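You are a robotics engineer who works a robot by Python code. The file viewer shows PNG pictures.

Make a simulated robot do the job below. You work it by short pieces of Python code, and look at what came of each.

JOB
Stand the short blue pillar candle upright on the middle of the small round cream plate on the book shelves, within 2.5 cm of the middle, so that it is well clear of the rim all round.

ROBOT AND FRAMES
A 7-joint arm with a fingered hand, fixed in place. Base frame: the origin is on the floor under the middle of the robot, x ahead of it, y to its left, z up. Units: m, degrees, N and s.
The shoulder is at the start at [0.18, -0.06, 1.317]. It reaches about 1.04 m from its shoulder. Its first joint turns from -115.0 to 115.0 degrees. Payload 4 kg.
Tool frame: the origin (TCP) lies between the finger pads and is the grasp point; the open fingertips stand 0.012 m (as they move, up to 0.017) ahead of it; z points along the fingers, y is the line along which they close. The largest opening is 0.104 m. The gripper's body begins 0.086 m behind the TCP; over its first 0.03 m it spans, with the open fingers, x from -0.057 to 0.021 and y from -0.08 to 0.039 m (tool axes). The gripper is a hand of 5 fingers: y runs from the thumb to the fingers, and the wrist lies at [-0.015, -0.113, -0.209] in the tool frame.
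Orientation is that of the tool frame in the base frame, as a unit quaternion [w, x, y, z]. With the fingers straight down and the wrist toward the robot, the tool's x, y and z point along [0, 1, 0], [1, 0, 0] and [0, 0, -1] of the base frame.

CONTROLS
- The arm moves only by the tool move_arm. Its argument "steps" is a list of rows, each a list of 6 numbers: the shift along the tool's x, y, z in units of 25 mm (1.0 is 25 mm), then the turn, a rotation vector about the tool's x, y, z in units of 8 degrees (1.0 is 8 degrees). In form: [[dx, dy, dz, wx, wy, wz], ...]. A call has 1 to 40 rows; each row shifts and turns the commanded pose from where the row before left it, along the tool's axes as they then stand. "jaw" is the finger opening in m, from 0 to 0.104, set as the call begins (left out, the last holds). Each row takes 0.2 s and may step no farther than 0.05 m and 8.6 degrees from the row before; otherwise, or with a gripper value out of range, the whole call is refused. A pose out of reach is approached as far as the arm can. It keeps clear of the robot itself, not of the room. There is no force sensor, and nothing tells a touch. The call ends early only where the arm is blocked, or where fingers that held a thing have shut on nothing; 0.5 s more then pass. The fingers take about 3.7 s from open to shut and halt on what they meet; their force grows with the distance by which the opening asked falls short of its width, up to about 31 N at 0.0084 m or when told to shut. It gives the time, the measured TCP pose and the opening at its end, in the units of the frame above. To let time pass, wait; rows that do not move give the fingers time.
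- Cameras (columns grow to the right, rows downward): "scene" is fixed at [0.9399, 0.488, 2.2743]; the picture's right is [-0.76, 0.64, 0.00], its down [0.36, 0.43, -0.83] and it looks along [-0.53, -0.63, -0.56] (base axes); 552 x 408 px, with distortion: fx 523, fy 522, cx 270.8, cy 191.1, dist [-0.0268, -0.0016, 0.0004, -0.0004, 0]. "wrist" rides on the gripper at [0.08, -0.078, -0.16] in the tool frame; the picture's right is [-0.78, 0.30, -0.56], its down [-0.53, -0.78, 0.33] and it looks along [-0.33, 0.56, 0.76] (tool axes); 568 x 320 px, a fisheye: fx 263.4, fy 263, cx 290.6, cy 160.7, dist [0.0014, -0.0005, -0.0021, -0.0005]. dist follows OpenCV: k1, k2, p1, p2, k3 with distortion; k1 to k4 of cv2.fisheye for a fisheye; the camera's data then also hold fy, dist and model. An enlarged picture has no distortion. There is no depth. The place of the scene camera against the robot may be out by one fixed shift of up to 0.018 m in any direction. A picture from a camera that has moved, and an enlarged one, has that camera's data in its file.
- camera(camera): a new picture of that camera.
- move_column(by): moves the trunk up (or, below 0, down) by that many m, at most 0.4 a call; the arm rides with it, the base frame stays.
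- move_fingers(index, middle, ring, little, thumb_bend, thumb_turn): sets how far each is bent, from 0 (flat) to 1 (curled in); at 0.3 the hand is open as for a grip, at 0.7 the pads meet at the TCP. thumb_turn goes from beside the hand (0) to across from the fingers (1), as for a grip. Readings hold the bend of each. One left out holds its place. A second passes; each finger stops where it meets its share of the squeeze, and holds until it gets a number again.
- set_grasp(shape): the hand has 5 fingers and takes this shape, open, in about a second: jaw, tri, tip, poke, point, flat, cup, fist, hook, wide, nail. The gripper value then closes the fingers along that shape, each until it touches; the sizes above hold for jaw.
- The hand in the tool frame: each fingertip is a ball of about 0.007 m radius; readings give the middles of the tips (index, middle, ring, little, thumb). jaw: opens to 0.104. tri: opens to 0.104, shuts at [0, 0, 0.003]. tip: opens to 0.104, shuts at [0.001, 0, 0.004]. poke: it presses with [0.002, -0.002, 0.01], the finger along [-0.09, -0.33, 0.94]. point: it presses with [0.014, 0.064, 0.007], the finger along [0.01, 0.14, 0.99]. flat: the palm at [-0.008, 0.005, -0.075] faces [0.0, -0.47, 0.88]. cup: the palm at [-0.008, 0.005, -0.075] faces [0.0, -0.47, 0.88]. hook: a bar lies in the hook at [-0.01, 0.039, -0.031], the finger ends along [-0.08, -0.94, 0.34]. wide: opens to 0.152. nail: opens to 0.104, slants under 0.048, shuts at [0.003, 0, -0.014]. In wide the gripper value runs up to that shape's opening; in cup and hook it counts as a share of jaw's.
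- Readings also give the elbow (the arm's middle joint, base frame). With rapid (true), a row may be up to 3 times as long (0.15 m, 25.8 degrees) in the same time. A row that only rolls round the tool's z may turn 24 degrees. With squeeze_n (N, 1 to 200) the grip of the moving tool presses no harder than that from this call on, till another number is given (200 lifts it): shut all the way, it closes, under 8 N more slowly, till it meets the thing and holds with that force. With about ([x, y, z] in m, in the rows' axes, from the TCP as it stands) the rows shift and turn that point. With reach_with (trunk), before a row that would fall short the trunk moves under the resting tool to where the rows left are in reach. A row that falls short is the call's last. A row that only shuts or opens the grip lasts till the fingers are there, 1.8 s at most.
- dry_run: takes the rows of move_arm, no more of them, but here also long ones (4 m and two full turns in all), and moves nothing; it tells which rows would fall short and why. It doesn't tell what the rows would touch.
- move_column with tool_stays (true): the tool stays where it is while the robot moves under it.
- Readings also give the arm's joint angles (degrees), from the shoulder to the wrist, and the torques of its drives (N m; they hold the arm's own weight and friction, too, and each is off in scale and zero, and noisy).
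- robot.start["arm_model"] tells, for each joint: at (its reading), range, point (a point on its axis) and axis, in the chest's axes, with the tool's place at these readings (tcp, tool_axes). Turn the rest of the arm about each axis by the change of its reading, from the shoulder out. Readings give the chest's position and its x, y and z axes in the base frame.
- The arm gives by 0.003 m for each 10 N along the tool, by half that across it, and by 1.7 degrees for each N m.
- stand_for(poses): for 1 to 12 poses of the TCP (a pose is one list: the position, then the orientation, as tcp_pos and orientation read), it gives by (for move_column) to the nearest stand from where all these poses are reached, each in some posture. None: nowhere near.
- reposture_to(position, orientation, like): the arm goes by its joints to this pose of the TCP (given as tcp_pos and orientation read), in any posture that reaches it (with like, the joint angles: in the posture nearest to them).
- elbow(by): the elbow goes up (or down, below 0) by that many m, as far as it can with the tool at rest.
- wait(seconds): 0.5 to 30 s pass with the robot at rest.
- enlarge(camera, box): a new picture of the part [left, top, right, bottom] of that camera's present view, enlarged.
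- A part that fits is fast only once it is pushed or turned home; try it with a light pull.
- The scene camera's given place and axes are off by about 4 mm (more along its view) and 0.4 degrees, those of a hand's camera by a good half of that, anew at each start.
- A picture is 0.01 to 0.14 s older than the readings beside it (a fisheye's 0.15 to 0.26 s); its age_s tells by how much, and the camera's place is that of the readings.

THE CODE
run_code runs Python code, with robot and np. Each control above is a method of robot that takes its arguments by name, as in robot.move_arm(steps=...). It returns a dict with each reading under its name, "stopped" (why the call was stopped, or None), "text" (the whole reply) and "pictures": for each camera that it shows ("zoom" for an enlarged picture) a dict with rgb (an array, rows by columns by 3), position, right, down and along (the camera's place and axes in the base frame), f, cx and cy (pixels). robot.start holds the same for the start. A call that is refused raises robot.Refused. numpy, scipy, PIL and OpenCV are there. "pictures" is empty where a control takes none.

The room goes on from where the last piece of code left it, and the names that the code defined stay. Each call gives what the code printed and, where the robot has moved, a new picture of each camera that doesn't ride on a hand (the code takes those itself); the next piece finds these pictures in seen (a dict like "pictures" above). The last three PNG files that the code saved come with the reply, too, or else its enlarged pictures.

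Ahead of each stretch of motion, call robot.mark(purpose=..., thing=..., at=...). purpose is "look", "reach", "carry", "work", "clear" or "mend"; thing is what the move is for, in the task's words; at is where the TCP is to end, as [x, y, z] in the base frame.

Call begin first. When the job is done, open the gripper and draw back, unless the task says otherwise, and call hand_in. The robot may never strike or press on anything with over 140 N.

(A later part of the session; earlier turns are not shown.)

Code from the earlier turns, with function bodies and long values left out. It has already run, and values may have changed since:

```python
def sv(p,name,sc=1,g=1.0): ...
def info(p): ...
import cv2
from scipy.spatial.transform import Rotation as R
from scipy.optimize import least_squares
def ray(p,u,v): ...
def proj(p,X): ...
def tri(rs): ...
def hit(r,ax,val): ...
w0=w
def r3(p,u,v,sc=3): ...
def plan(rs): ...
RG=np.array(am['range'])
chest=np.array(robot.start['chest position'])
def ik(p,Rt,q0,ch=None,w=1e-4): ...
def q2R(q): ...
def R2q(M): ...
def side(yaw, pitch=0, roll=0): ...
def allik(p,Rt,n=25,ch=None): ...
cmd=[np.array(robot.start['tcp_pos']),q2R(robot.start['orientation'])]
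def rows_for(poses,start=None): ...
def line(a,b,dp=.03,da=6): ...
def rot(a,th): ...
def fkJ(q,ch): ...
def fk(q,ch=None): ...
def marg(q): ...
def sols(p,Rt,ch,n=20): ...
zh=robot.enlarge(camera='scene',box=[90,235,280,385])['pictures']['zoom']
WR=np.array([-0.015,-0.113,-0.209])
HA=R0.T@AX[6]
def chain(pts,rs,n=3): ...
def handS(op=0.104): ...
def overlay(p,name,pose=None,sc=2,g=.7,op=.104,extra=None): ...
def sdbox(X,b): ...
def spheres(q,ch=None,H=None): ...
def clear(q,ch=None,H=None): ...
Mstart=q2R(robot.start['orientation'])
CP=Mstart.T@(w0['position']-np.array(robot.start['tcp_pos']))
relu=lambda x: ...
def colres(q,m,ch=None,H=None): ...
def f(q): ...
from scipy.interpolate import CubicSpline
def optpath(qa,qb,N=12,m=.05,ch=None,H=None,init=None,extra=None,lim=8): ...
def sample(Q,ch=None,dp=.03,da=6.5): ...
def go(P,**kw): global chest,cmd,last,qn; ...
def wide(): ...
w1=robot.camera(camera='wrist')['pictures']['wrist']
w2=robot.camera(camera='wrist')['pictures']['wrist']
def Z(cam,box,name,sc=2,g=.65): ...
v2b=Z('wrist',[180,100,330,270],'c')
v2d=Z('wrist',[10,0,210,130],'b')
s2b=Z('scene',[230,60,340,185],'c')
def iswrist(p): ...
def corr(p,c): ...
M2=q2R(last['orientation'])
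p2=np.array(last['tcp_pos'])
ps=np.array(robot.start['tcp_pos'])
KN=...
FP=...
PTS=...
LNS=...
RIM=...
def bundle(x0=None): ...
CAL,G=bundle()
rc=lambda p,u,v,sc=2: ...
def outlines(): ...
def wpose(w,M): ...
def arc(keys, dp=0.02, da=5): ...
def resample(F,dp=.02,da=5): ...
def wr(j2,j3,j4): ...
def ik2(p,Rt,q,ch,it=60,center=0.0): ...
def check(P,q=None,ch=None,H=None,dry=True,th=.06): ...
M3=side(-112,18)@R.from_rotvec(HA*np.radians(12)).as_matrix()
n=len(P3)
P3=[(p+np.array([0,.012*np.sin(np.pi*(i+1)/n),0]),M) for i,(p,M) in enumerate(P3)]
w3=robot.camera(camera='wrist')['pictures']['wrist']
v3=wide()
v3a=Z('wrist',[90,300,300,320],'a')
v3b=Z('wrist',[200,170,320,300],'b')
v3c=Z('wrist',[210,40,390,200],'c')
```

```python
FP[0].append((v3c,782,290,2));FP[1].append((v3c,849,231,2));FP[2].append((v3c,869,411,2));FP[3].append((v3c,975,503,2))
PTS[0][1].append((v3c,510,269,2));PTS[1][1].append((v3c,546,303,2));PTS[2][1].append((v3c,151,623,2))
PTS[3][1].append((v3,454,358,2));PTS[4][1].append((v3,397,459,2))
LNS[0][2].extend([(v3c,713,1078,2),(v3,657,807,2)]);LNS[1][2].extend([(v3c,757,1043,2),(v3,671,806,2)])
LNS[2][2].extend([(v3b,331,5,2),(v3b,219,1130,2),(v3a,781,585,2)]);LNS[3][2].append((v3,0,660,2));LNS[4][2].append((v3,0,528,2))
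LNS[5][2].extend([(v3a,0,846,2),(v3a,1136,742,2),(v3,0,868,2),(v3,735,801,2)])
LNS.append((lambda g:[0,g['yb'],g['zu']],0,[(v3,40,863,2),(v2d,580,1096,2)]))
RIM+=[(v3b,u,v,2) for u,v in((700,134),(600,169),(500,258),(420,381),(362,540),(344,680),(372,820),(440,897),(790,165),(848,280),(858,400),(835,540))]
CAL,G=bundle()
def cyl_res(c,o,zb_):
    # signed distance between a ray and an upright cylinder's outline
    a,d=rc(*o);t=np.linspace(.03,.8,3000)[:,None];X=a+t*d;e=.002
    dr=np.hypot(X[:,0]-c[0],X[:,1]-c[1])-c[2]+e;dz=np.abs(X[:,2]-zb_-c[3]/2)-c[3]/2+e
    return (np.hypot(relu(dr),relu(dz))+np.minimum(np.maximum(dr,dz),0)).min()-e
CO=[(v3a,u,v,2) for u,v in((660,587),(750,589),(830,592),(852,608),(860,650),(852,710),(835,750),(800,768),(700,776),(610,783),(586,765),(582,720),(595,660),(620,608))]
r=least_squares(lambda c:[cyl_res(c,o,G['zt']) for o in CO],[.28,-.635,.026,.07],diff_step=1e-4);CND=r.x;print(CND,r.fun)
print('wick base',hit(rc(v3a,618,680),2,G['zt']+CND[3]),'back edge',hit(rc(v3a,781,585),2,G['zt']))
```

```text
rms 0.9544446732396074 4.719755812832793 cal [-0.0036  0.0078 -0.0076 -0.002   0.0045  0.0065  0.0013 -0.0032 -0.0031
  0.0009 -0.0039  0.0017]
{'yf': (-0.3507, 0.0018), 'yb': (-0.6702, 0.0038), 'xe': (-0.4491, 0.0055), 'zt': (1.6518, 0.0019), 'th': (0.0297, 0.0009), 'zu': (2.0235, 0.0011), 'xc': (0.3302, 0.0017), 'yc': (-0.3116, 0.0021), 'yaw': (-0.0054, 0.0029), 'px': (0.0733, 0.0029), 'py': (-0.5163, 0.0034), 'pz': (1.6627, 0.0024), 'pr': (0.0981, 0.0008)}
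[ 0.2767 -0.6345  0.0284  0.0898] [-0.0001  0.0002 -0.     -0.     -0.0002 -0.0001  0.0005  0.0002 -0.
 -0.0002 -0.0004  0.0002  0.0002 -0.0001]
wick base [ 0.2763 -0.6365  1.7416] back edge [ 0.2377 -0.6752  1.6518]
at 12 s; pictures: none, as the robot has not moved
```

```python
BOX={'wall':([0.328,-2,0],[3,-0.309,3]),'shelves':([-1,-2,0],[0.4,-0.35,1.652]),'plate':([-.03,-.62,1.6],[.175,-.41,1.672]),'upper':([-1,-2,2.018],[0.4,-0.35,3]),'back':([-1,-2,0],[1,-0.672,3]),'frame':([-.2,-.235,1.4],[-0.01,.235,1.735]),'head':([0.0,0.10,1.3],[0.12,0.21,1.74]),'cand':([0.25,-.66,1.6],[.305,-.607,1.745])}
ch2=chest+np.array([-.009,0,.055])
def arc(keys,ch,dp=.02,da=5):
    K=np.array(keys,float);cs=CubicSpline(np.linspace(0,1,len(K)),K,bc_type='natural')
    def F(t):
        h,r,z,yaw,pit,rl=cs(t);return wpose([ch[0]+r*np.cos(np.radians(h)),-.0595+r*np.sin(np.radians(h)),z],side(yaw,pit)@R.from_rotvec(HA*np.radians(rl)).as_matrix())
    return resample(F,dp,da)
def key(pose,ch,yaw,pit,rl=0):
    w=pose[0]+pose[1]@WR;d=w[:2]-[ch[0],-.0595];return [np.degrees(np.arctan2(d[1],d[0])),np.linalg.norm(d),w[2],yaw,pit,rl]
MG=side(-54,8);pG=np.array([.278,-.636,1.72]);pPre=pG-MG[:,2]*.075
print(key((pG,MG),ch2,0,0),key((pPre,MG),ch2,0,0),key(cmd,ch2,0,0))
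P4=arc([key(cmd,ch2,-112,18,12),[-38,.222,1.80,-108,11,6],[-60,.21,1.755,-98,5,1],[-76,.228,1.75,-78,5,0],key((pPre,MG),ch2,-54,8)],ch2)
q=check(P4+line((pPre,MG),(pG,MG),.025),ch=ch2,H=handS(.078),dry=False)
```

```text
[np.float64(-77.61970978580034), np.float64(0.3490695652239394), np.float64(1.7342331570695302), 0, 0, 0] [np.float64(-83.66423819196312), np.float64(0.28259255464079147), np.float64(1.744671139641535), 0, 0, 0] [np.float64(-17.57963508799611), np.float64(0.24997427867682712), np.float64(1.875), 0, 0, 0]
[ 0.218 -0.294  1.822] cam [ 0.33 -0.19  1.94] [ -58.   48. -144.  106.  -39.   74.  151.] 0.0 {'wall': 0.04}
[ 0.209 -0.308  1.812] cam [ 0.32 -0.2   1.93] [ -53.   51. -145.  109.  -35.   67.  148.] 0.0 {'wall': 0.04}
[ 0.2   -0.322  1.803] cam [ 0.31 -0.21  1.92] [ -49.   53. -145.  111.  -32.   62.  146.] 0.0 {'wall': 0.045}
[ 0.19  -0.335  1.793] cam [ 0.3  -0.22  1.9 ] [ -46.   54. -146.  114.  -31.   56.  145.] 0.0 {'wall': 0.051}
[ 0.18  -0.349  1.784] cam [ 0.29 -0.23  1.89] [ -43.   54. -146.  116.  -29.   50.  143.] 0.0 {'wall': 0.048}
[ 0.17  -0.363  1.776] cam [ 0.28 -0.24  1.88] [ -40.   55. -146.  119.  -27.   45.  141.] 0.0 {'wall': 0.044}
[ 0.16  -0.378  1.769] cam [ 0.27 -0.25  1.87] [ -36.   55. -146.  121.  -24.   39.  139.] 0.0 {'wall': 0.042}
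[ 0.151 -0.393  1.763] cam [ 0.26 -0.26  1.86] [ -34.   55. -146.  123.  -22.   32.  137.] 0.0 {'wall': 0.039, 'shelves': 0.056, 'plate': 0.057}
[ 0.143 -0.409  1.757] cam [ 0.25 -0.28  1.85] [ -31.   55. -146.  124.  -19.   26.  134.] 0.0 {'wall': 0.034, 'shelves': 0.051, 'plate': 0.041}
[ 0.137 -0.427  1.753] cam [ 0.24 -0.29  1.85] [ -29.   53. -145.  126.  -15.   20.  130.] 0.0 {'wall': 0.032, 'shelves': 0.048, 'plate': 0.029}
[ 0.134 -0.446  1.751] cam [ 0.22 -0.3   1.84] [ -29.   51. -145.  126.  -12.   15.  126.] 0.0 {'wall': 0.035, 'shelves': 0.045, 'plate': 0.026}
[ 0.137 -0.465  1.75 ] cam [ 0.22 -0.31  1.84] [ -30.   48. -145.  126.   -9.   10.  122.] 0.0 {'wall': 0.04, 'shelves': 0.044, 'plate': 0.024}
[ 0.143 -0.482  1.749] cam [ 0.21 -0.32  1.84] [ -33.   44. -145.  126.   -6.    7.  118.] 0.0 {'wall': 0.045, 'shelves': 0.044, 'plate': 0.024}
[ 0.152 -0.499  1.748] cam [ 0.2  -0.34  1.84] [ -36.   41. -145.  126.   -5.    4.  114.] 0.0 {'wall': 0.05, 'shelves': 0.043, 'plate': 0.023}
[ 0.164 -0.514  1.746] cam [ 0.2  -0.35  1.84] [ -40.   37. -146.  125.   -4.    1.  111.] 0.0 {'wall': 0.054, 'shelves': 0.042, 'plate': 0.022}
[ 0.176 -0.528  1.744] cam [ 0.2  -0.36  1.84] [ -44.   33. -147.  124.   -5.   -1.  109.] 0.0002 {'wall': 0.058, 'shelves': 0.04, 'plate': 0.02}
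[ 0.19  -0.541  1.741] cam [ 0.2  -0.37  1.84] [ -46.   30. -147.  124.  -18.   -3.  121.] 0.0028 {'wall': 0.059, 'shelves': 0.036, 'plate': 0.016}
[ 0.204 -0.554  1.738] cam [ 0.21 -0.39  1.84] [ -47.   28. -147.  123.  -47.   -6.  147.] 0.001 {'shelves': 0.034, 'plate': 0.014}
[ 0.219 -0.565  1.734] cam [ 0.21 -0.4   1.83] [ -48.   26. -147.  122.  -55.   -9.  153.] 0.0 {'shelves': 0.031, 'plate': 0.011, 'cand': 0.055}
[ 0.234 -0.576  1.73 ] cam [ 0.21 -0.41  1.83] [ -46.   24. -145.  121.  -61.  -13.  158.] 0.0 {'wall': 0.046, 'shelves': 0.027, 'plate': 0.008, 'back': 0.057, 'cand': 0.042}
[ 0.249 -0.596  1.727] cam [ 0.22 -0.43  1.83] [ -42.   22. -139.  119.  -53.  -12.  151.] 0.0 {'wall': 0.032, 'shelves': 0.024, 'plate': 0.006, 'back': 0.037, 'cand': 0.027}
[ 0.263 -0.616  1.723] cam [ 0.24 -0.45  1.83] [ -36.   21. -132.  117.  -44.  -11.  144.] 0.0 {'wall': 0.017, 'shelves': 0.02, 'plate': 0.01, 'back': 0.017, 'cand': 0.007}
[ 0.278 -0.636  1.72 ] cam [ 0.25 -0.47  1.82] [ -29.   20. -123.  114.  -36.  -10.  137.] 0.0 {'wall': 0.003, 'shelves': 0.017, 'plate': 0.021, 'back': -0.003, 'cand': 0.0}
at 12 s; pictures: none, as the robot has not moved
```

```python
def upd(r):
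    global last,chest,qn
    last=r;print(r['text']);chest=np.array(r['chest position']);qn=np.array(r['joint angles'])
    print('err',np.array(r['tcp_pos'])-cmd[0],np.degrees(R.from_matrix(q2R(r['orientation'])@cmd[1].T).as_rotvec()))
robot.mark(purpose='reach',thing='short blue pillar candle',at=pG.tolist())
upd(robot.move_column(by=.054,tool_stays=True))
print(robot.dry_run(steps=[[0]*6])['text']);print(np.array(last['fingertips'])@cmd[1].T+cmd[0])
print(fk(qn)[0])
P4=arc([key(cmd,chest,-112,18,12),[-38,.222,1.80,-108,11,6],[-60,.212,1.76,-98,5,1],[-76,.232,1.76,-79,5,0],key((pPre+[0,0,.012],MG),chest,-54,8)],chest)
print(robot.dry_run(steps=rows_for(P4+line(P4[-1],(pG,MG),.02)))['text'],len(P4))
```

```text
clock: 13.8
tcp_pos: [0.2241, -0.2827, 1.834]
orientation: [-0.5, -0.375, 0.673, -0.396]
gripper_width: 0.1038
shape: jaw
bend: [0.3, 0.3, 0.3, 0.3, 0.3, 0.97]
fingertips: [[0.0059, 0.0578, 0.0036], [-0.0113, 0.0591, 0.0037], [-0.0283, 0.0586, 0.0006], [-0.0434, 0.0571, -0.0185], [-0.0008, -0.0592, 0.0021]]
joint angles: [-69.8, 42.1, -143.1, 102.3, -47.2, 85.5, 157.3]
joint torques: [-1.57, -9.78, -2.24, -8.45, -1.24, -0.37, 0.07]
elbow: [0.2815, 0.1732, 1.7056]
trunk travel left (down, up): [-0.906, 0.004]
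chest position: [0.1722, 0.0008, 1.3705]
chest axes: [[1.0, 0.0, -0.0005], [0.0, 1.0, -0.0001], [0.0005, 0.0001, 1.0]]
err [-0.0021 -0.0026  0.0019] [0.0236 0.1936 0.1543]
every row is in reach
fingertips at the last pose, as now bent (base frame): [[0.171, -0.261, 1.831], [0.173, -0.259, 1.814], [0.178, -0.254, 1.799], [0.191, -0.236, 1.788], [0.278, -0.307, 1.844]]
[[ 0.1715 -0.2604  1.8278]
 [ 0.1742 -0.2581  1.811 ]
 [ 0.1796 -0.2537  1.7951]
 [ 0.1915 -0.2353  1.7843]
 [ 0.2788 -0.306   1.8405]]
[ 0.2248 -0.2804  1.8355]
would fall short: row 17 (row 17: joint 3 at its end (1 is at the shoulder); short by 0.016 m and 4.0 degrees; another posture of the arm reaches the last pose; with reach_with the robot looks for a place from which the rows are in reach)
fingertips at the last pose, as now bent (base frame): [[0.232, -0.674, 1.728], [0.231, -0.673, 1.711], [0.227, -0.668, 1.695], [0.216, -0.65, 1.682], [0.326, -0.604, 1.722]] 20
at 14 s; pictures: scene
```

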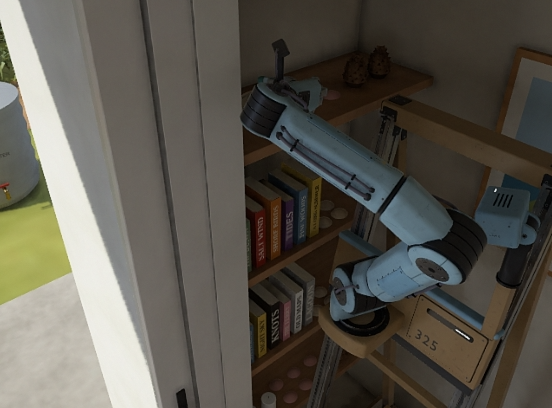

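```python
def sync():
    global cmd
    k='fingertips at the last pose, as now bent (base frame)'
    F=lambda r:np.array(robot.dry_run(steps=[r])[k]).mean(0)
    f0=F([0]*6);A=np.array([F((np.eye(6)[i]*20).tolist())-F((-np.eye(6)[i]*20).tolist()) for i in range(3)]).T
    U,_,V=np.linalg.svd(A);M=U@V;p=f0-M@np.array(last['fingertips']).mean(0)
    print('sync',p-cmd[0],np.degrees(R.from_matrix(M@cmd[1].T).as_rotvec()));cmd=[p,M]
sync()
VAR={}
for pm,pg in((10,10),(14,12),(18,15),(22,18)):
    MG=side(-56,pg);pG=np.array([.274,-.630,1.72]);hz=side(-56)[:,2];pPre=pG-hz*.07+[0,0,.015]
    dz=.209*np.sin(np.radians(pm-5))
    P=arc([key(cmd,chest,-112,18,12),[-38,.228,1.81+dz*.6,-110,(18+pm)/2,6],[-60,.216,1.76+dz,-99,pm,1],[-76,.238,1.76+dz,-80,pm,0],key((pPre,MG),chest,-56,pg)],chest)
    P=P+line(P[-1],(pG,MG),.02);VAR[pm]=P
    print(pm,pg,robot.dry_run(steps=rows_for(P))['text'].split('\n')[0],len(P))
check(VAR[14],H=handS(.078),dry=False)
```

```text
sync [-0.0009 -0.0007  0.0034] [ 0.0721  0.0671 -0.0182]
10 10 every row is in reach 24
14 12 every row is in reach 24
18 15 every row is in reach 24
22 18 would fall short: row 9 (row 9: joint 3 at its end (1 is at the shoulder); short by 0.019 m and 3.0 degrees; another posture of the arm reaches the last pose; with reach_with the robot looks for a place from which the rows are in reach) 24
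[ 0.216 -0.295  1.827] cam [ 0.33 -0.19  1.95] [ -58.   47. -144.  104.  -39.   76.  150.] 0.0 {'wall': 0.04}
[ 0.207 -0.309  1.818] cam [ 0.32 -0.2   1.94] [ -53.   49. -145.  106.  -35.   70.  146.] 0.0 {'wall': 0.041}
[ 0.197 -0.323  1.809] cam [ 0.31 -0.22  1.93] [ -49.   50. -145.  108.  -33.   65.  144.] 0.0 {'wall': 0.047}
[ 0.186 -0.337  1.8  ] cam [ 0.3  -0.23  1.92] [ -46.   51. -146.  110.  -31.   61.  142.] 0.0 {'wall': 0.049}
[ 0.176 -0.35   1.792] cam [ 0.29 -0.25  1.91] [ -44.   51. -146.  112.  -29.   56.  140.] 0.0 {'wall': 0.045}
[ 0.167 -0.365  1.784] cam [ 0.28 -0.26  1.9 ] [ -41.   51. -146.  114.  -28.   52.  138.] 0.0 {'wall': 0.04}
[ 0.157 -0.38   1.776] cam [ 0.27 -0.27  1.89] [ -39.   51. -146.  116.  -26.   47.  136.] 0.0 {'wall': 0.037}
[ 0.149 -0.395  1.769] cam [ 0.26 -0.28  1.89] [ -37.   50. -146.  117.  -23.   41.  133.] 0.0 {'wall': 0.032}
[ 0.142 -0.412  1.762] cam [ 0.24 -0.29  1.88] [ -35.   50. -146.  118.  -20.   36.  129.] 0.0 {'wall': 0.027, 'plate': 0.051}
[ 0.137 -0.43   1.758] cam [ 0.23 -0.31  1.87] [ -33.   48. -146.  119.  -17.   31.  125.] 0.0 {'wall': 0.026, 'shelves': 0.056, 'plate': 0.038}
[ 0.135 -0.449  1.756] cam [ 0.22 -0.32  1.87] [ -33.   46. -146.  120.  -13.   27.  120.] 0.0 {'wall': 0.029, 'shelves': 0.055, 'plate': 0.035}
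[ 0.136 -0.468  1.756] cam [ 0.22 -0.33  1.87] [ -33.   44. -146.  119.   -9.   23.  114.] 0.0 {'wall': 0.033, 'shelves': 0.055, 'plate': 0.035}
[ 0.14  -0.486  1.757] cam [ 0.21 -0.35  1.87] [ -33.   41. -146.  119.   -4.   20.  107.] 0.0 {'wall': 0.039, 'shelves': 0.056, 'plate': 0.036}
[ 0.148 -0.504  1.757] cam [ 0.21 -0.36  1.87] [ -35.   38. -145.  118.    2.   17.  101.] 0.0 {'wall': 0.045, 'shelves': 0.056, 'plate': 0.036}
[ 0.159 -0.519  1.756] cam [ 0.21 -0.37  1.87] [ -37.   36. -145.  117.    8.   14.   93.] 0.0 {'wall': 0.05, 'shelves': 0.055, 'plate': 0.035}
[ 0.172 -0.533  1.753] cam [ 0.21 -0.38  1.87] [ -39.   33. -146.  117.   14.   12.   86.] 0.0 {'wall': 0.054, 'shelves': 0.052, 'plate': 0.032}
[ 0.186 -0.545  1.75 ] cam [ 0.21 -0.39  1.86] [ -43.   30. -146.  117.   21.    9.   77.] 0.0 {'wall': 0.057, 'shelves': 0.049, 'plate': 0.029}
[ 0.202 -0.555  1.745] cam [ 0.21 -0.4   1.86] [ -46.   28. -147.  118.   33.    7.   64.] 0.0002 {'shelves': 0.044, 'plate': 0.024}
[ 0.218 -0.564  1.74 ] cam [ 0.22 -0.41  1.85] [ -48.   26. -147.  118.   61.    7.   35.] 0.0002 {'shelves': 0.039, 'plate': 0.019, 'cand': 0.055}
[ 0.235 -0.572  1.735] cam [ 0.22 -0.41  1.85] [ -35.   29. -140.  118.   91.   17.    8.] 0.0 {'wall': 0.045, 'shelves': 0.033, 'plate': 0.015, 'cand': 0.042}
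[ 0.245 -0.586  1.731] cam [ 0.23 -0.43  1.84] [ -24.   32. -133.  117.   95.   22.    8.] 0.0 {'wall': 0.035, 'shelves': 0.03, 'plate': 0.012, 'back': 0.047, 'cand': 0.032}
[ 0.254 -0.601  1.728] cam [ 0.24 -0.44  1.84] [ -18.   34. -128.  116.   98.   24.    8.] 0.0 {'wall': 0.021, 'shelves': 0.026, 'plate': 0.011, 'back': 0.033, 'cand': 0.021}
[ 0.264 -0.615  1.724] cam [ 0.25 -0.46  1.84] [ -15.   34. -125.  114.   99.   24.    9.] 0.0 {'wall': 0.004, 'shelves': 0.022, 'plate': 0.013, 'back': 0.018, 'cand': 0.007}
[ 0.274 -0.63   1.72 ] cam [ 0.26 -0.47  1.83] [ -12.   35. -121.  113.  101.   23.    9.] 0.0 {'wall': -0.012, 'shelves': 0.018, 'plate': 0.019, 'back': 0.004, 'cand': -0.001}
at 14 s; pictures: scene
```

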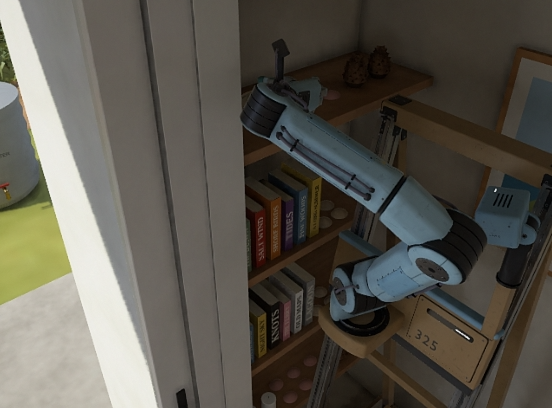

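```python
go(VAR[10][:16],jaw=.078);print(clear(qn,H=handS(.078)))
w4=robot.camera(camera='wrist')['pictures']['wrist'];sv(w4,'a.png',2.5,.6)
v4=wide();sv(v4,'b.png',2,.6)
s4=Z('scene',[200,40,360,200],'c')
```

```text
clock: 17.7
tcp_pos: [0.1711, -0.5365, 1.7551]
orientation: [0.386, 0.612, -0.462, 0.513]
gripper_width: 0.0784
shape: jaw
bend: [0.4, 0.4, 0.4, 0.41, 0.4, 0.99]
fingertips: [[0.0059, 0.0438, 0.0049], [-0.0108, 0.0453, 0.0044], [-0.0272, 0.0468, 0.0], [-0.0428, 0.0473, -0.0144], [-0.0003, -0.047, 0.0025]]
joint angles: [-42.9, 32.2, -146.7, 119.0, -6.6, 7.4, 107.7]
joint torques: [-1.75, -4.13, -1.96, -11.94, -0.24, -1.37, 0.03]
elbow: [0.3296, 0.0578, 1.7469]
joints allow a turn about the tool's z of: [160.0, -360.0]
trunk travel left (down, up): [-0.906, 0.004]
chest position: [0.1717, -0.0006, 1.3696]
chest axes: [[1.0, 0.0, -0.0004], [0.0, 1.0, 0.0003], [0.0004, -0.0003, 1.0]]
err [-0.0004 -0.0027  0.0016] [ 0.0518 -0.0774 -0.066 ]
{'wall': 0.054, 'shelves': 0.053, 'plate': 0.033, 'upper': 0.123, 'back': 0.112, 'frame': 0.123, 'head': 0.096, 'cand': 0.082}
at 18 s; pictures: scene, a.png, b.png, c.png
```

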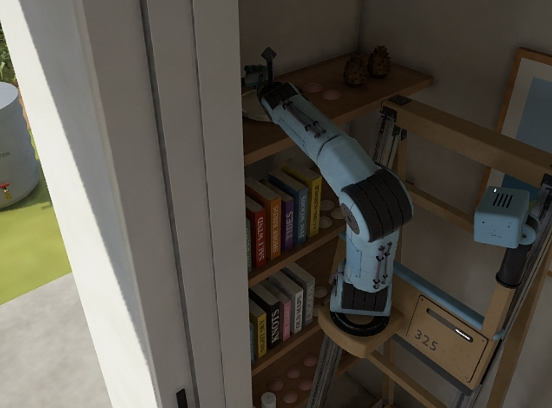

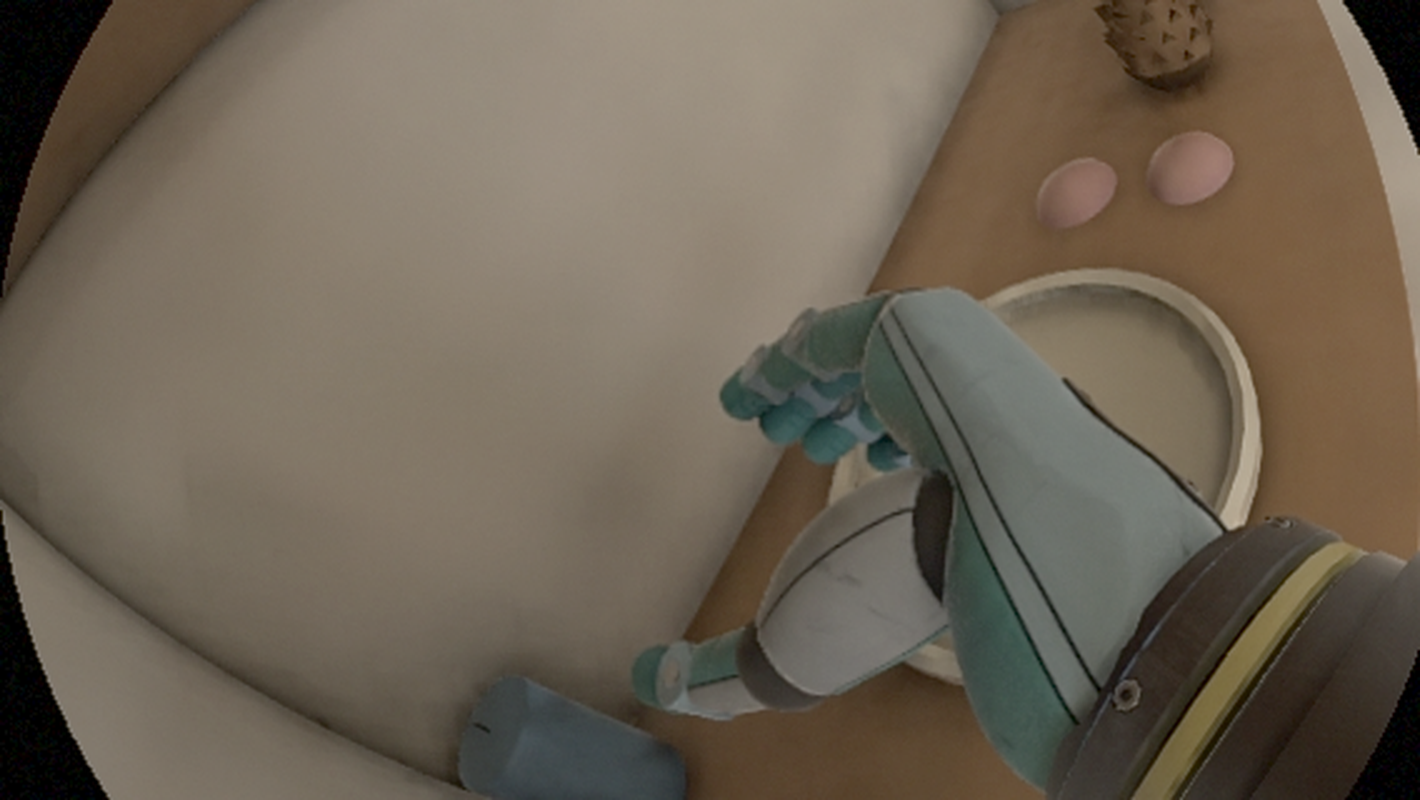

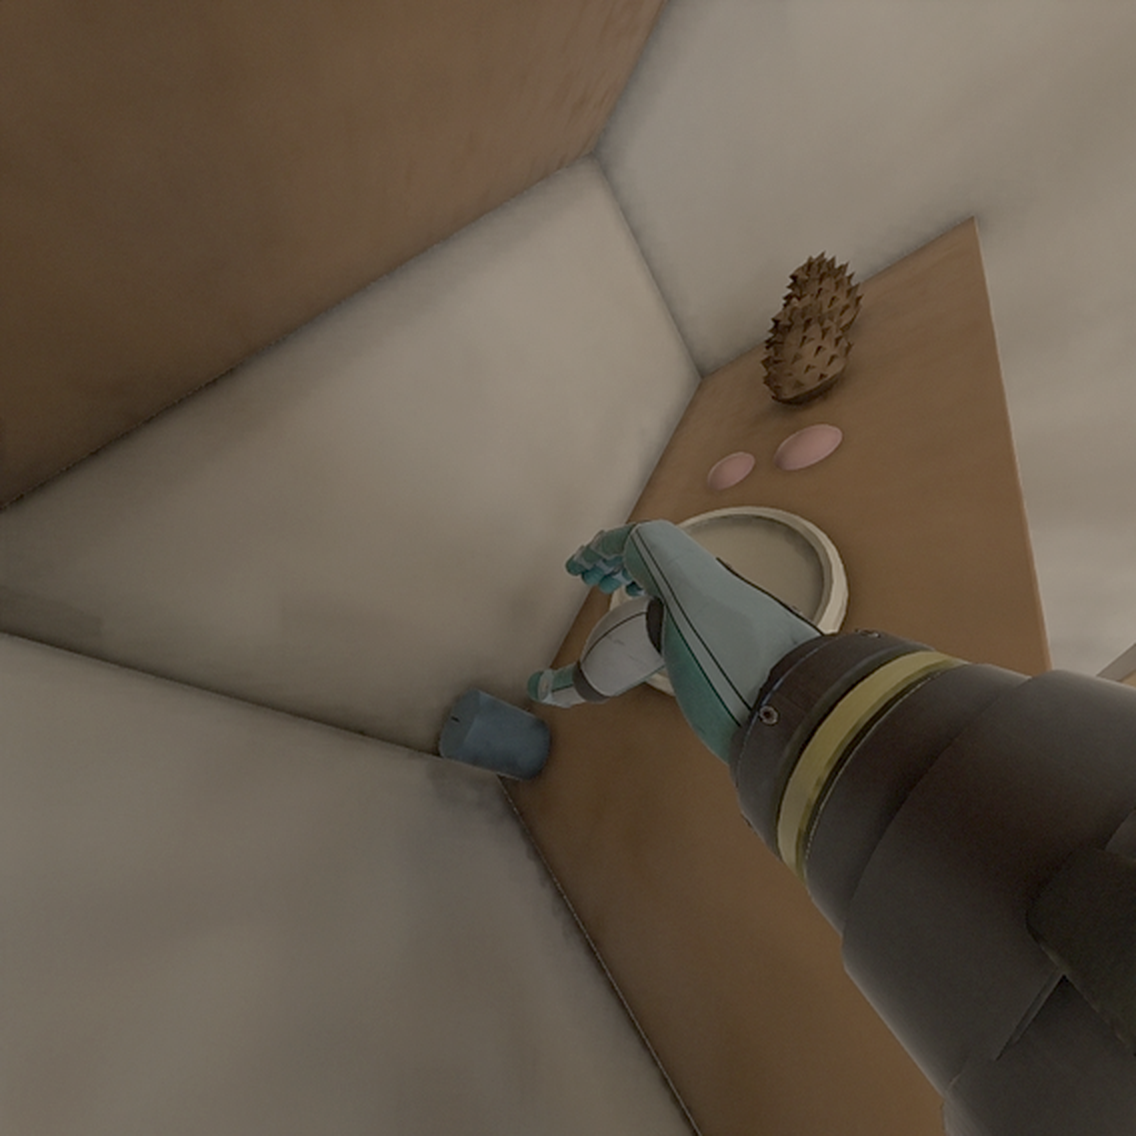

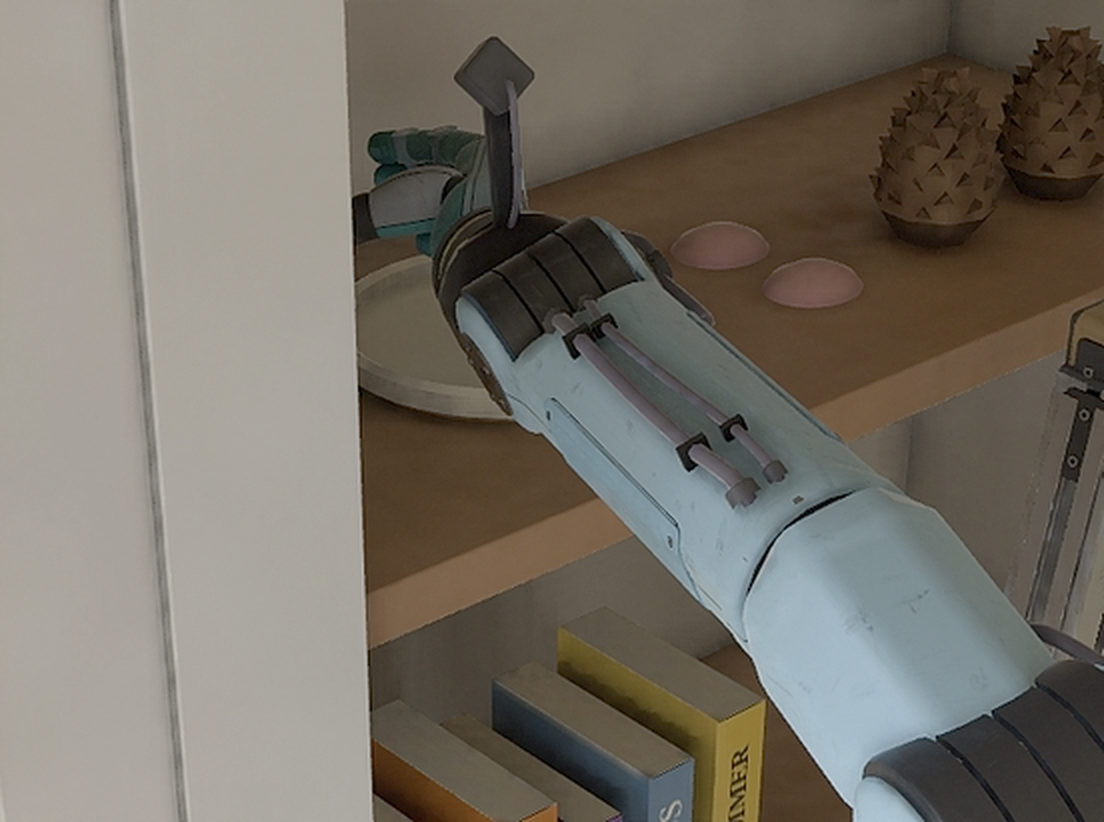

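```python
v4a=Z('wrist',[160,285,300,320],'a');v4b=Z('wrist',[320,95,515,285],'b');v4c=Z('wrist',[380,0,540,100],'c')
print(info(v4a))
```

```text
{'position': [0.2082, -0.3761, 1.8606], 'right': [-0.4741, 0.5748, -0.6669], 'down': [0.8104, -0.0113, -0.5858], 'along': [-0.3442, -0.8182, -0.4605], 'f': 846.9, 'cx': 533.4, 'cy': -258.5, 'age_s': 0.19}
at 18 s; pictures: a.png, b.png, c.png
```

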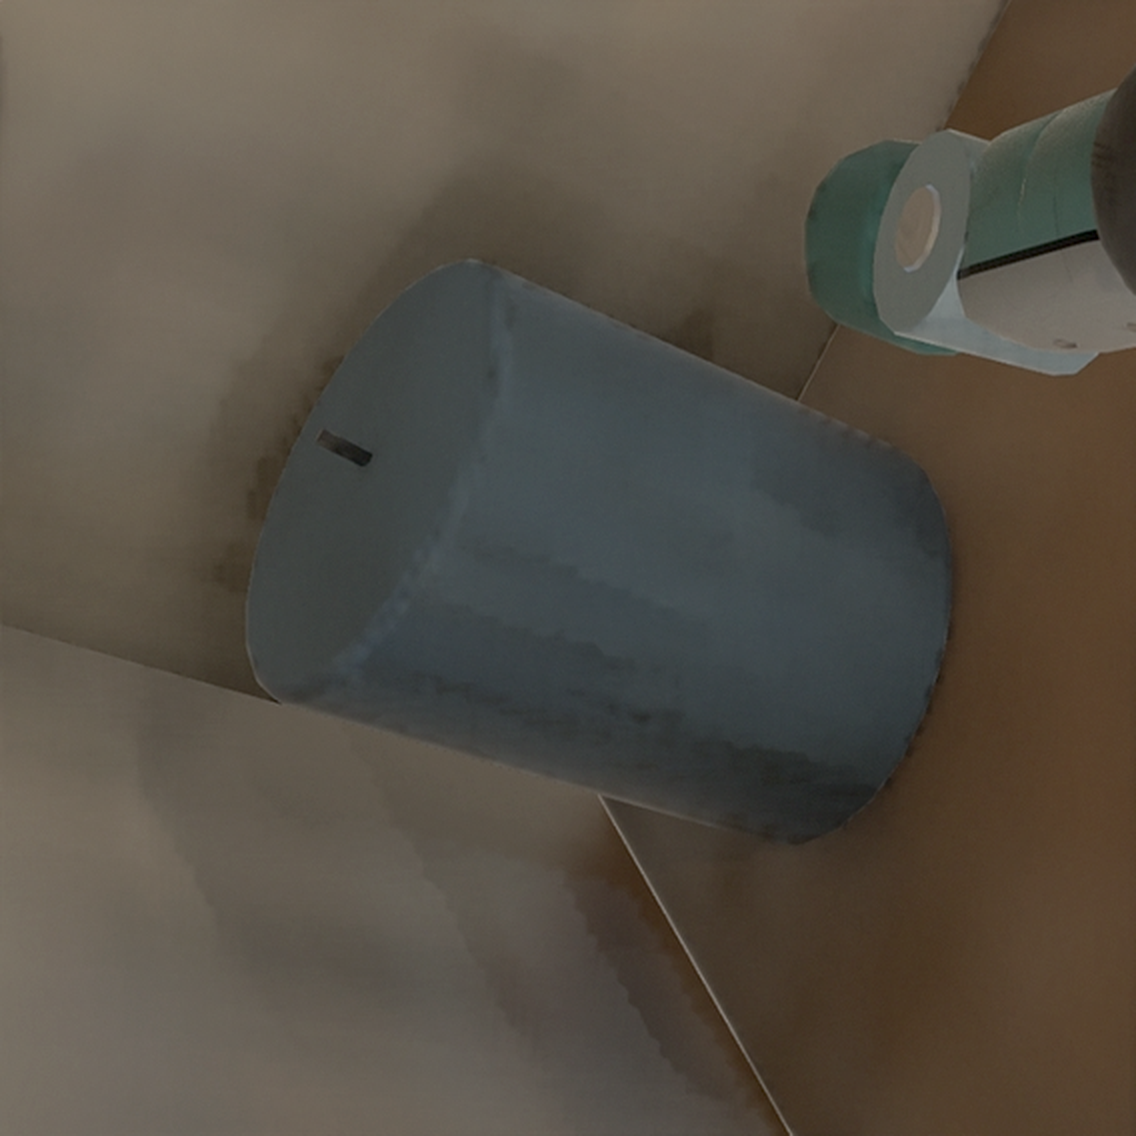

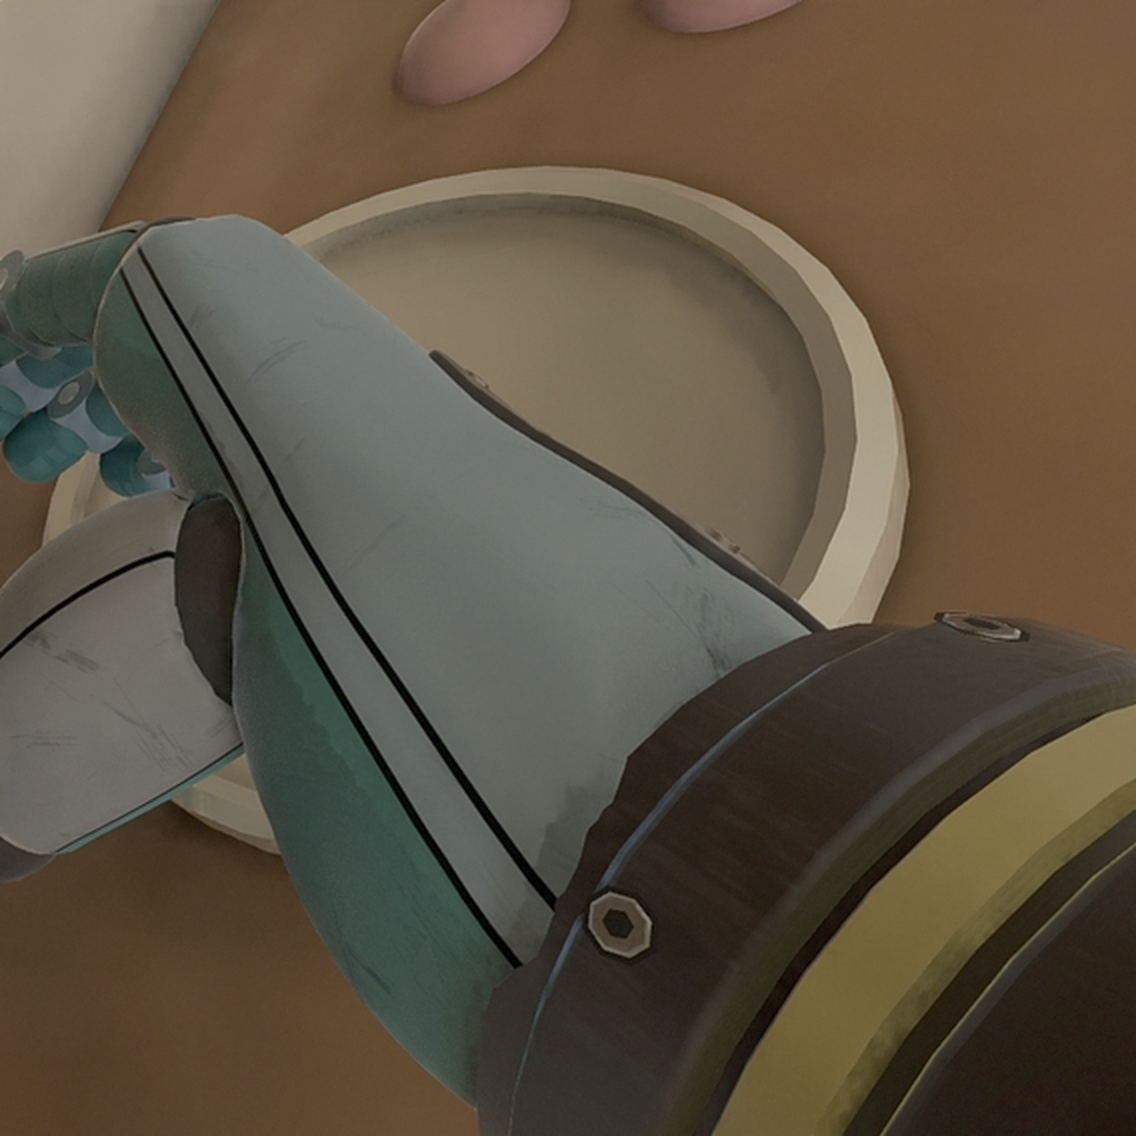

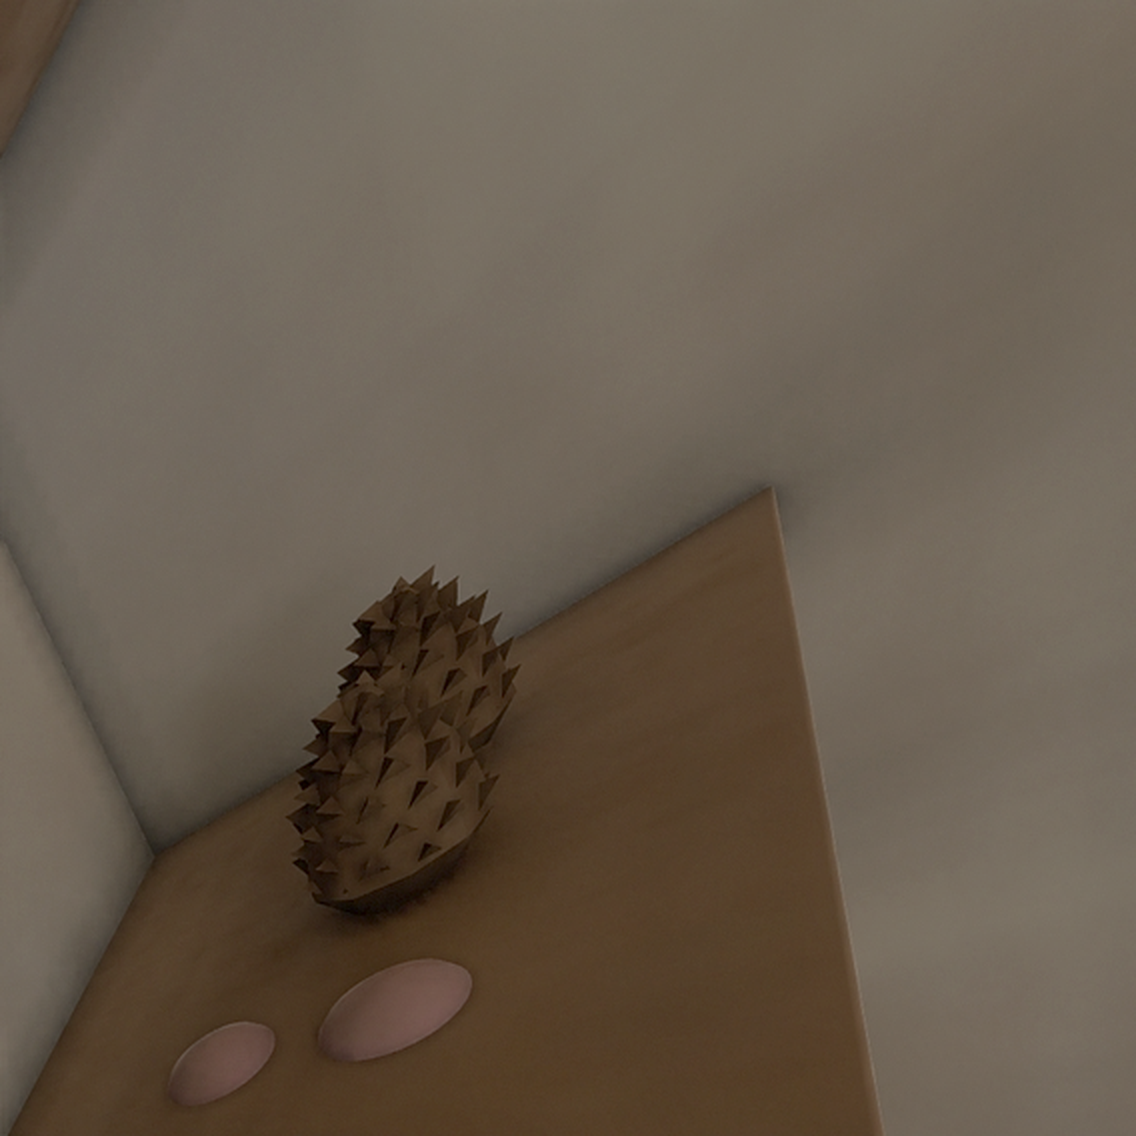

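```python
PTS[0][1].append((v4c,772,487,2));PTS[2][1].append((v4c,155,856,2));PTS[4][1].append((v4,594,153,2))
LNS[0][2].extend([(v4c,883,1130,2),(v4,1051,668,2)]);LNS[2][2].extend([(v4a,800,398,2),(v4a,1008,2,2),(v4b,221,2,2)]);LNS[6][2].append((v4,2,508,2))
LNS.append((lambda g:[g['xs'],0,g['zt']],1,[(v4a,601,798,2),(v4a,791,1134,2),(v4,696,1134,2)]))
LNS.append((lambda g:[g['xs'],g['yb'],0],2,[(v4a,0,622,2),(v4a,275,703,2),(v4,0,633,2)]))
PTS.append((lambda g:[g['cx'],g['cy'],g['zt']+g['chh']],[(v4a,367,459,2),(v3a,618,680,2)]))
RIM+=[(v4b,u,v,2) for u,v in((550,166),(430,178),(300,227),(720,207),(800,277),(848,365),(856,450),(840,530),(800,598),(200,790),(55,490))]
CO+=[(v4a,u,v,2) for u,v in((470,259),(410,286),(330,380),(270,500),(246,620),(262,685),(400,738),(700,825),(810,841),(870,800),(930,700),(951,580),(935,490),(850,425),(600,313))]
G0=dict(G);G0.update(xs=.33,cx=.277,cy=-.635,cr=.028,chh=.09)
VIEWS=[w0,w1,w2,w3,w4]
def vid(p):
    d=[np.linalg.norm(p['position']-v['position']) for v in VIEWS];return int(np.argmin(d)) if min(d)<.004 else None
def corr(p,c):
    q=dict(p);A=np.c_[p['right'],p['down'],p['along']]
    if iswrist(p):
        i=vid(p);e=c[12+6*i:18+6*i] if i is not None and len(c)>12+6*i else np.zeros(6)
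        q['position']=p['position']+A@c[6:9]+e[:3];A=A@cv2.Rodrigues(c[9:12]+e[3:])[0]
    else: q['position']=p['position']+c[0:3];A=A@cv2.Rodrigues(c[3:6].copy())[0]
    q['right'],q['down'],q['along']=A.T;return q
def cyl_d(c,ry,zb_):
    a,d=ry;t0=(np.array([c[0],c[1],zb_+c[3]/2])-a)@d;t=np.linspace(t0-.07,t0+.07,700)[:,None];X=a+t*d;e=.002
    dr=np.hypot(X[:,0]-c[0],X[:,1]-c[1])-c[2]+e;dz=np.abs(X[:,2]-zb_-c[3]/2)-c[3]/2+e
    return (np.hypot(relu(dr),relu(dz))+np.minimum(np.maximum(dr,dz),0)).min()-e
def bundle():
    names=list(G0);nc=12+6*len(VIEWS)
    def f(x):
        c=x[:nc];g=dict(zip(names,x[nc:]));Y=rot([0,0,1],g['yaw']);r=list(c/np.r_[[.011]*3,[.005]*3,[.002]*3,[.003]*3,([.001]*3+[.002]*3)*len(VIEWS)])+[g['yaw']/.003]
        cc={}
        def ry(o):
            if id(o[0]) not in cc: cc[id(o[0])]=corr(o[0],c)
            return r3(cc[id(o[0])],*o[1:])
        def pt(X,o,s=.002):
            a,d=ry(o);v=X-a;return list((d-v/np.linalg.norm(v))/s)
        for X,o in KN: r+=pt(X,o,.002)
        for os in FP:
            X=tri([ry(o) for o in os])[0]
            for o in os: r+=pt(X,o,.001)
        for fn,os in PTS:
            for o in os: r+=pt(Y@fn(g),o)
        for fn,ax,os in LNS:
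            for o in os:
                a,d=ry(o);n=np.cross(Y@fn(g)-a,Y[:,ax]);r.append(d@n/np.linalg.norm(n)/.002)
        for o in RIM:
            X=hit(ry(o),2,g['pz']);r.append((np.hypot(X[0]-g['px'],X[1]-g['py'])-g['pr'])/.0015)
        C=Y@[g['cx'],g['cy'],0]
        for o in CO: r.append(cyl_d([C[0],C[1],g['cr'],g['chh']],ry(o),g['zt'])/.0007)
        return np.array(r)
    r=least_squares(f,np.r_[np.zeros(nc),list(G0.values())],loss='soft_l1',x_scale=.01,max_nfev=30)
    sd=np.sqrt(np.diag(np.linalg.inv(r.jac.T@r.jac)))
    print('rms',np.sqrt(np.mean(r.fun**2)),np.abs(r.fun).max(),'cal',r.x[:nc].reshape(-1,6));print({n:(round(a,4),round(b,4)) for n,a,b in zip(names,r.x[nc:].tolist(),sd[nc:].tolist())})
    return r.x[:nc],dict(zip(names,r.x[nc:]))
CAL,G=bundle()
```

```text
rms 0.6596247716646694 4.355363785687654 cal [[-0.0112  0.0033 -0.0069 -0.0064  0.0013  0.0031]
 [-0.0007 -0.0025 -0.0001 -0.0026 -0.001  -0.0003]
 [-0.0002  0.0004 -0.     -0.0002 -0.0003  0.0005]
 [-0.0001 -0.0002 -0.0001 -0.0007 -0.0006  0.0007]
 [-0.0004 -0.0003  0.0003 -0.0001 -0.0004 -0.0002]
 [ 0.0015  0.0007 -0.0013 -0.0025 -0.0004 -0.0087]
 [-0.0002 -0.0004  0.0007  0.0026  0.0014  0.0009]]
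{'yf': (-0.3515, 0.0017), 'yb': (-0.6666, 0.0027), 'xe': (-0.444, 0.0042), 'zt': (1.6503, 0.0015), 'th': (0.0299, 0.0006), 'zu': (2.0185, 0.0014), 'xc': (0.3293, 0.0019), 'yc': (-0.3125, 0.0023), 'yaw': (0.001, 0.0021), 'px': (0.0786, 0.0021), 'py': (-0.5134, 0.0023), 'pz': (1.6628, 0.0017), 'pr': (0.0958, 0.0005), 'xs': (0.3273, 0.0018), 'cx': (0.281, 0.0018), 'cy': (-0.6284, 0.0025), 'cr': (0.0279, 0.0003), 'chh': (0.0889, 0.0006)}
at 18 s; pictures: none, as the robot has not moved
```

```python
p4=np.array(last['tcp_pos']);M4=q2R(last['orientation'])
def tr(p,u,v,sc,pose):
    a,d=rc(p,u,v,sc);return pose[1].T@(a-pose[0]),pose[1].T@d
PS=(ps,Mstart);PP2=(p2,M2);PP4=(p4,M4)
print('open thumb IP top',tri([tr(v3b,640,833,2,(np.array([0.2235,-0.2819,1.8359]),q2R([-0.499,-0.375,0.674,-0.397]))),tr(zh,579,597,2,PS),tr(s2b,352,368,2,PP2)]))
print('open thumb MCP',tri([tr(w2,768,650,2.5,PP2),tr(zh,545,563,2,PS),tr(s2b,432,390,2,PP2)]))
print('open index DIP top',tri([tr(v2b,895,274,2,PP2),tr(zh,363,755,2,PS)]),'PIP',tri([tr(v2b,980,242,2,PP2),tr(zh,375,709,2,PS)]))
print('now thumb IP top',hit(tr(v4a,918,228,2,PP4),0,.009),'MCP',hit(tr(w4,778,668,2.5,PP4),0,0))
zf4=Z('wrist',[240,100,400,300],'a');overlay(corr(zf4,CAL),'b.png',PP4,op=.078)
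print(proj(corr(zf4,CAL),np.array(last['fingertips'])@M4.T+p4)*2)
```

```text
open thumb IP top (array([ 0.0088, -0.0545, -0.0205]), [np.float64(0.002525315940562703), np.float64(0.0016465504434862474), np.float64(0.0010420510375899075)])
open thumb MCP (array([ 0.0036, -0.0427, -0.045 ]), [np.float64(0.0012756228810460787), np.float64(0.0017914168923527285), np.float64(0.0009660325700902047)])
open index DIP top (array([ 0.015 ,  0.0512, -0.0133]), [np.float64(0.0005930757546013739), np.float64(0.0005930757546013573)]) PIP (array([ 0.0165,  0.0431, -0.0361]), [np.float64(0.00023756581991705566), np.float64(0.00023756581991696117)])
now thumb IP top [ 0.009  -0.0506 -0.0222] MCP [ 0.     -0.0457 -0.049 ]
[[404.9285 329.6778]
 [483.3965 373.4555]
 [571.0724 407.8785]
 [693.7285 428.4803]
 [248.9999 892.4036]]
at 18 s; pictures: a.png, b.png
```

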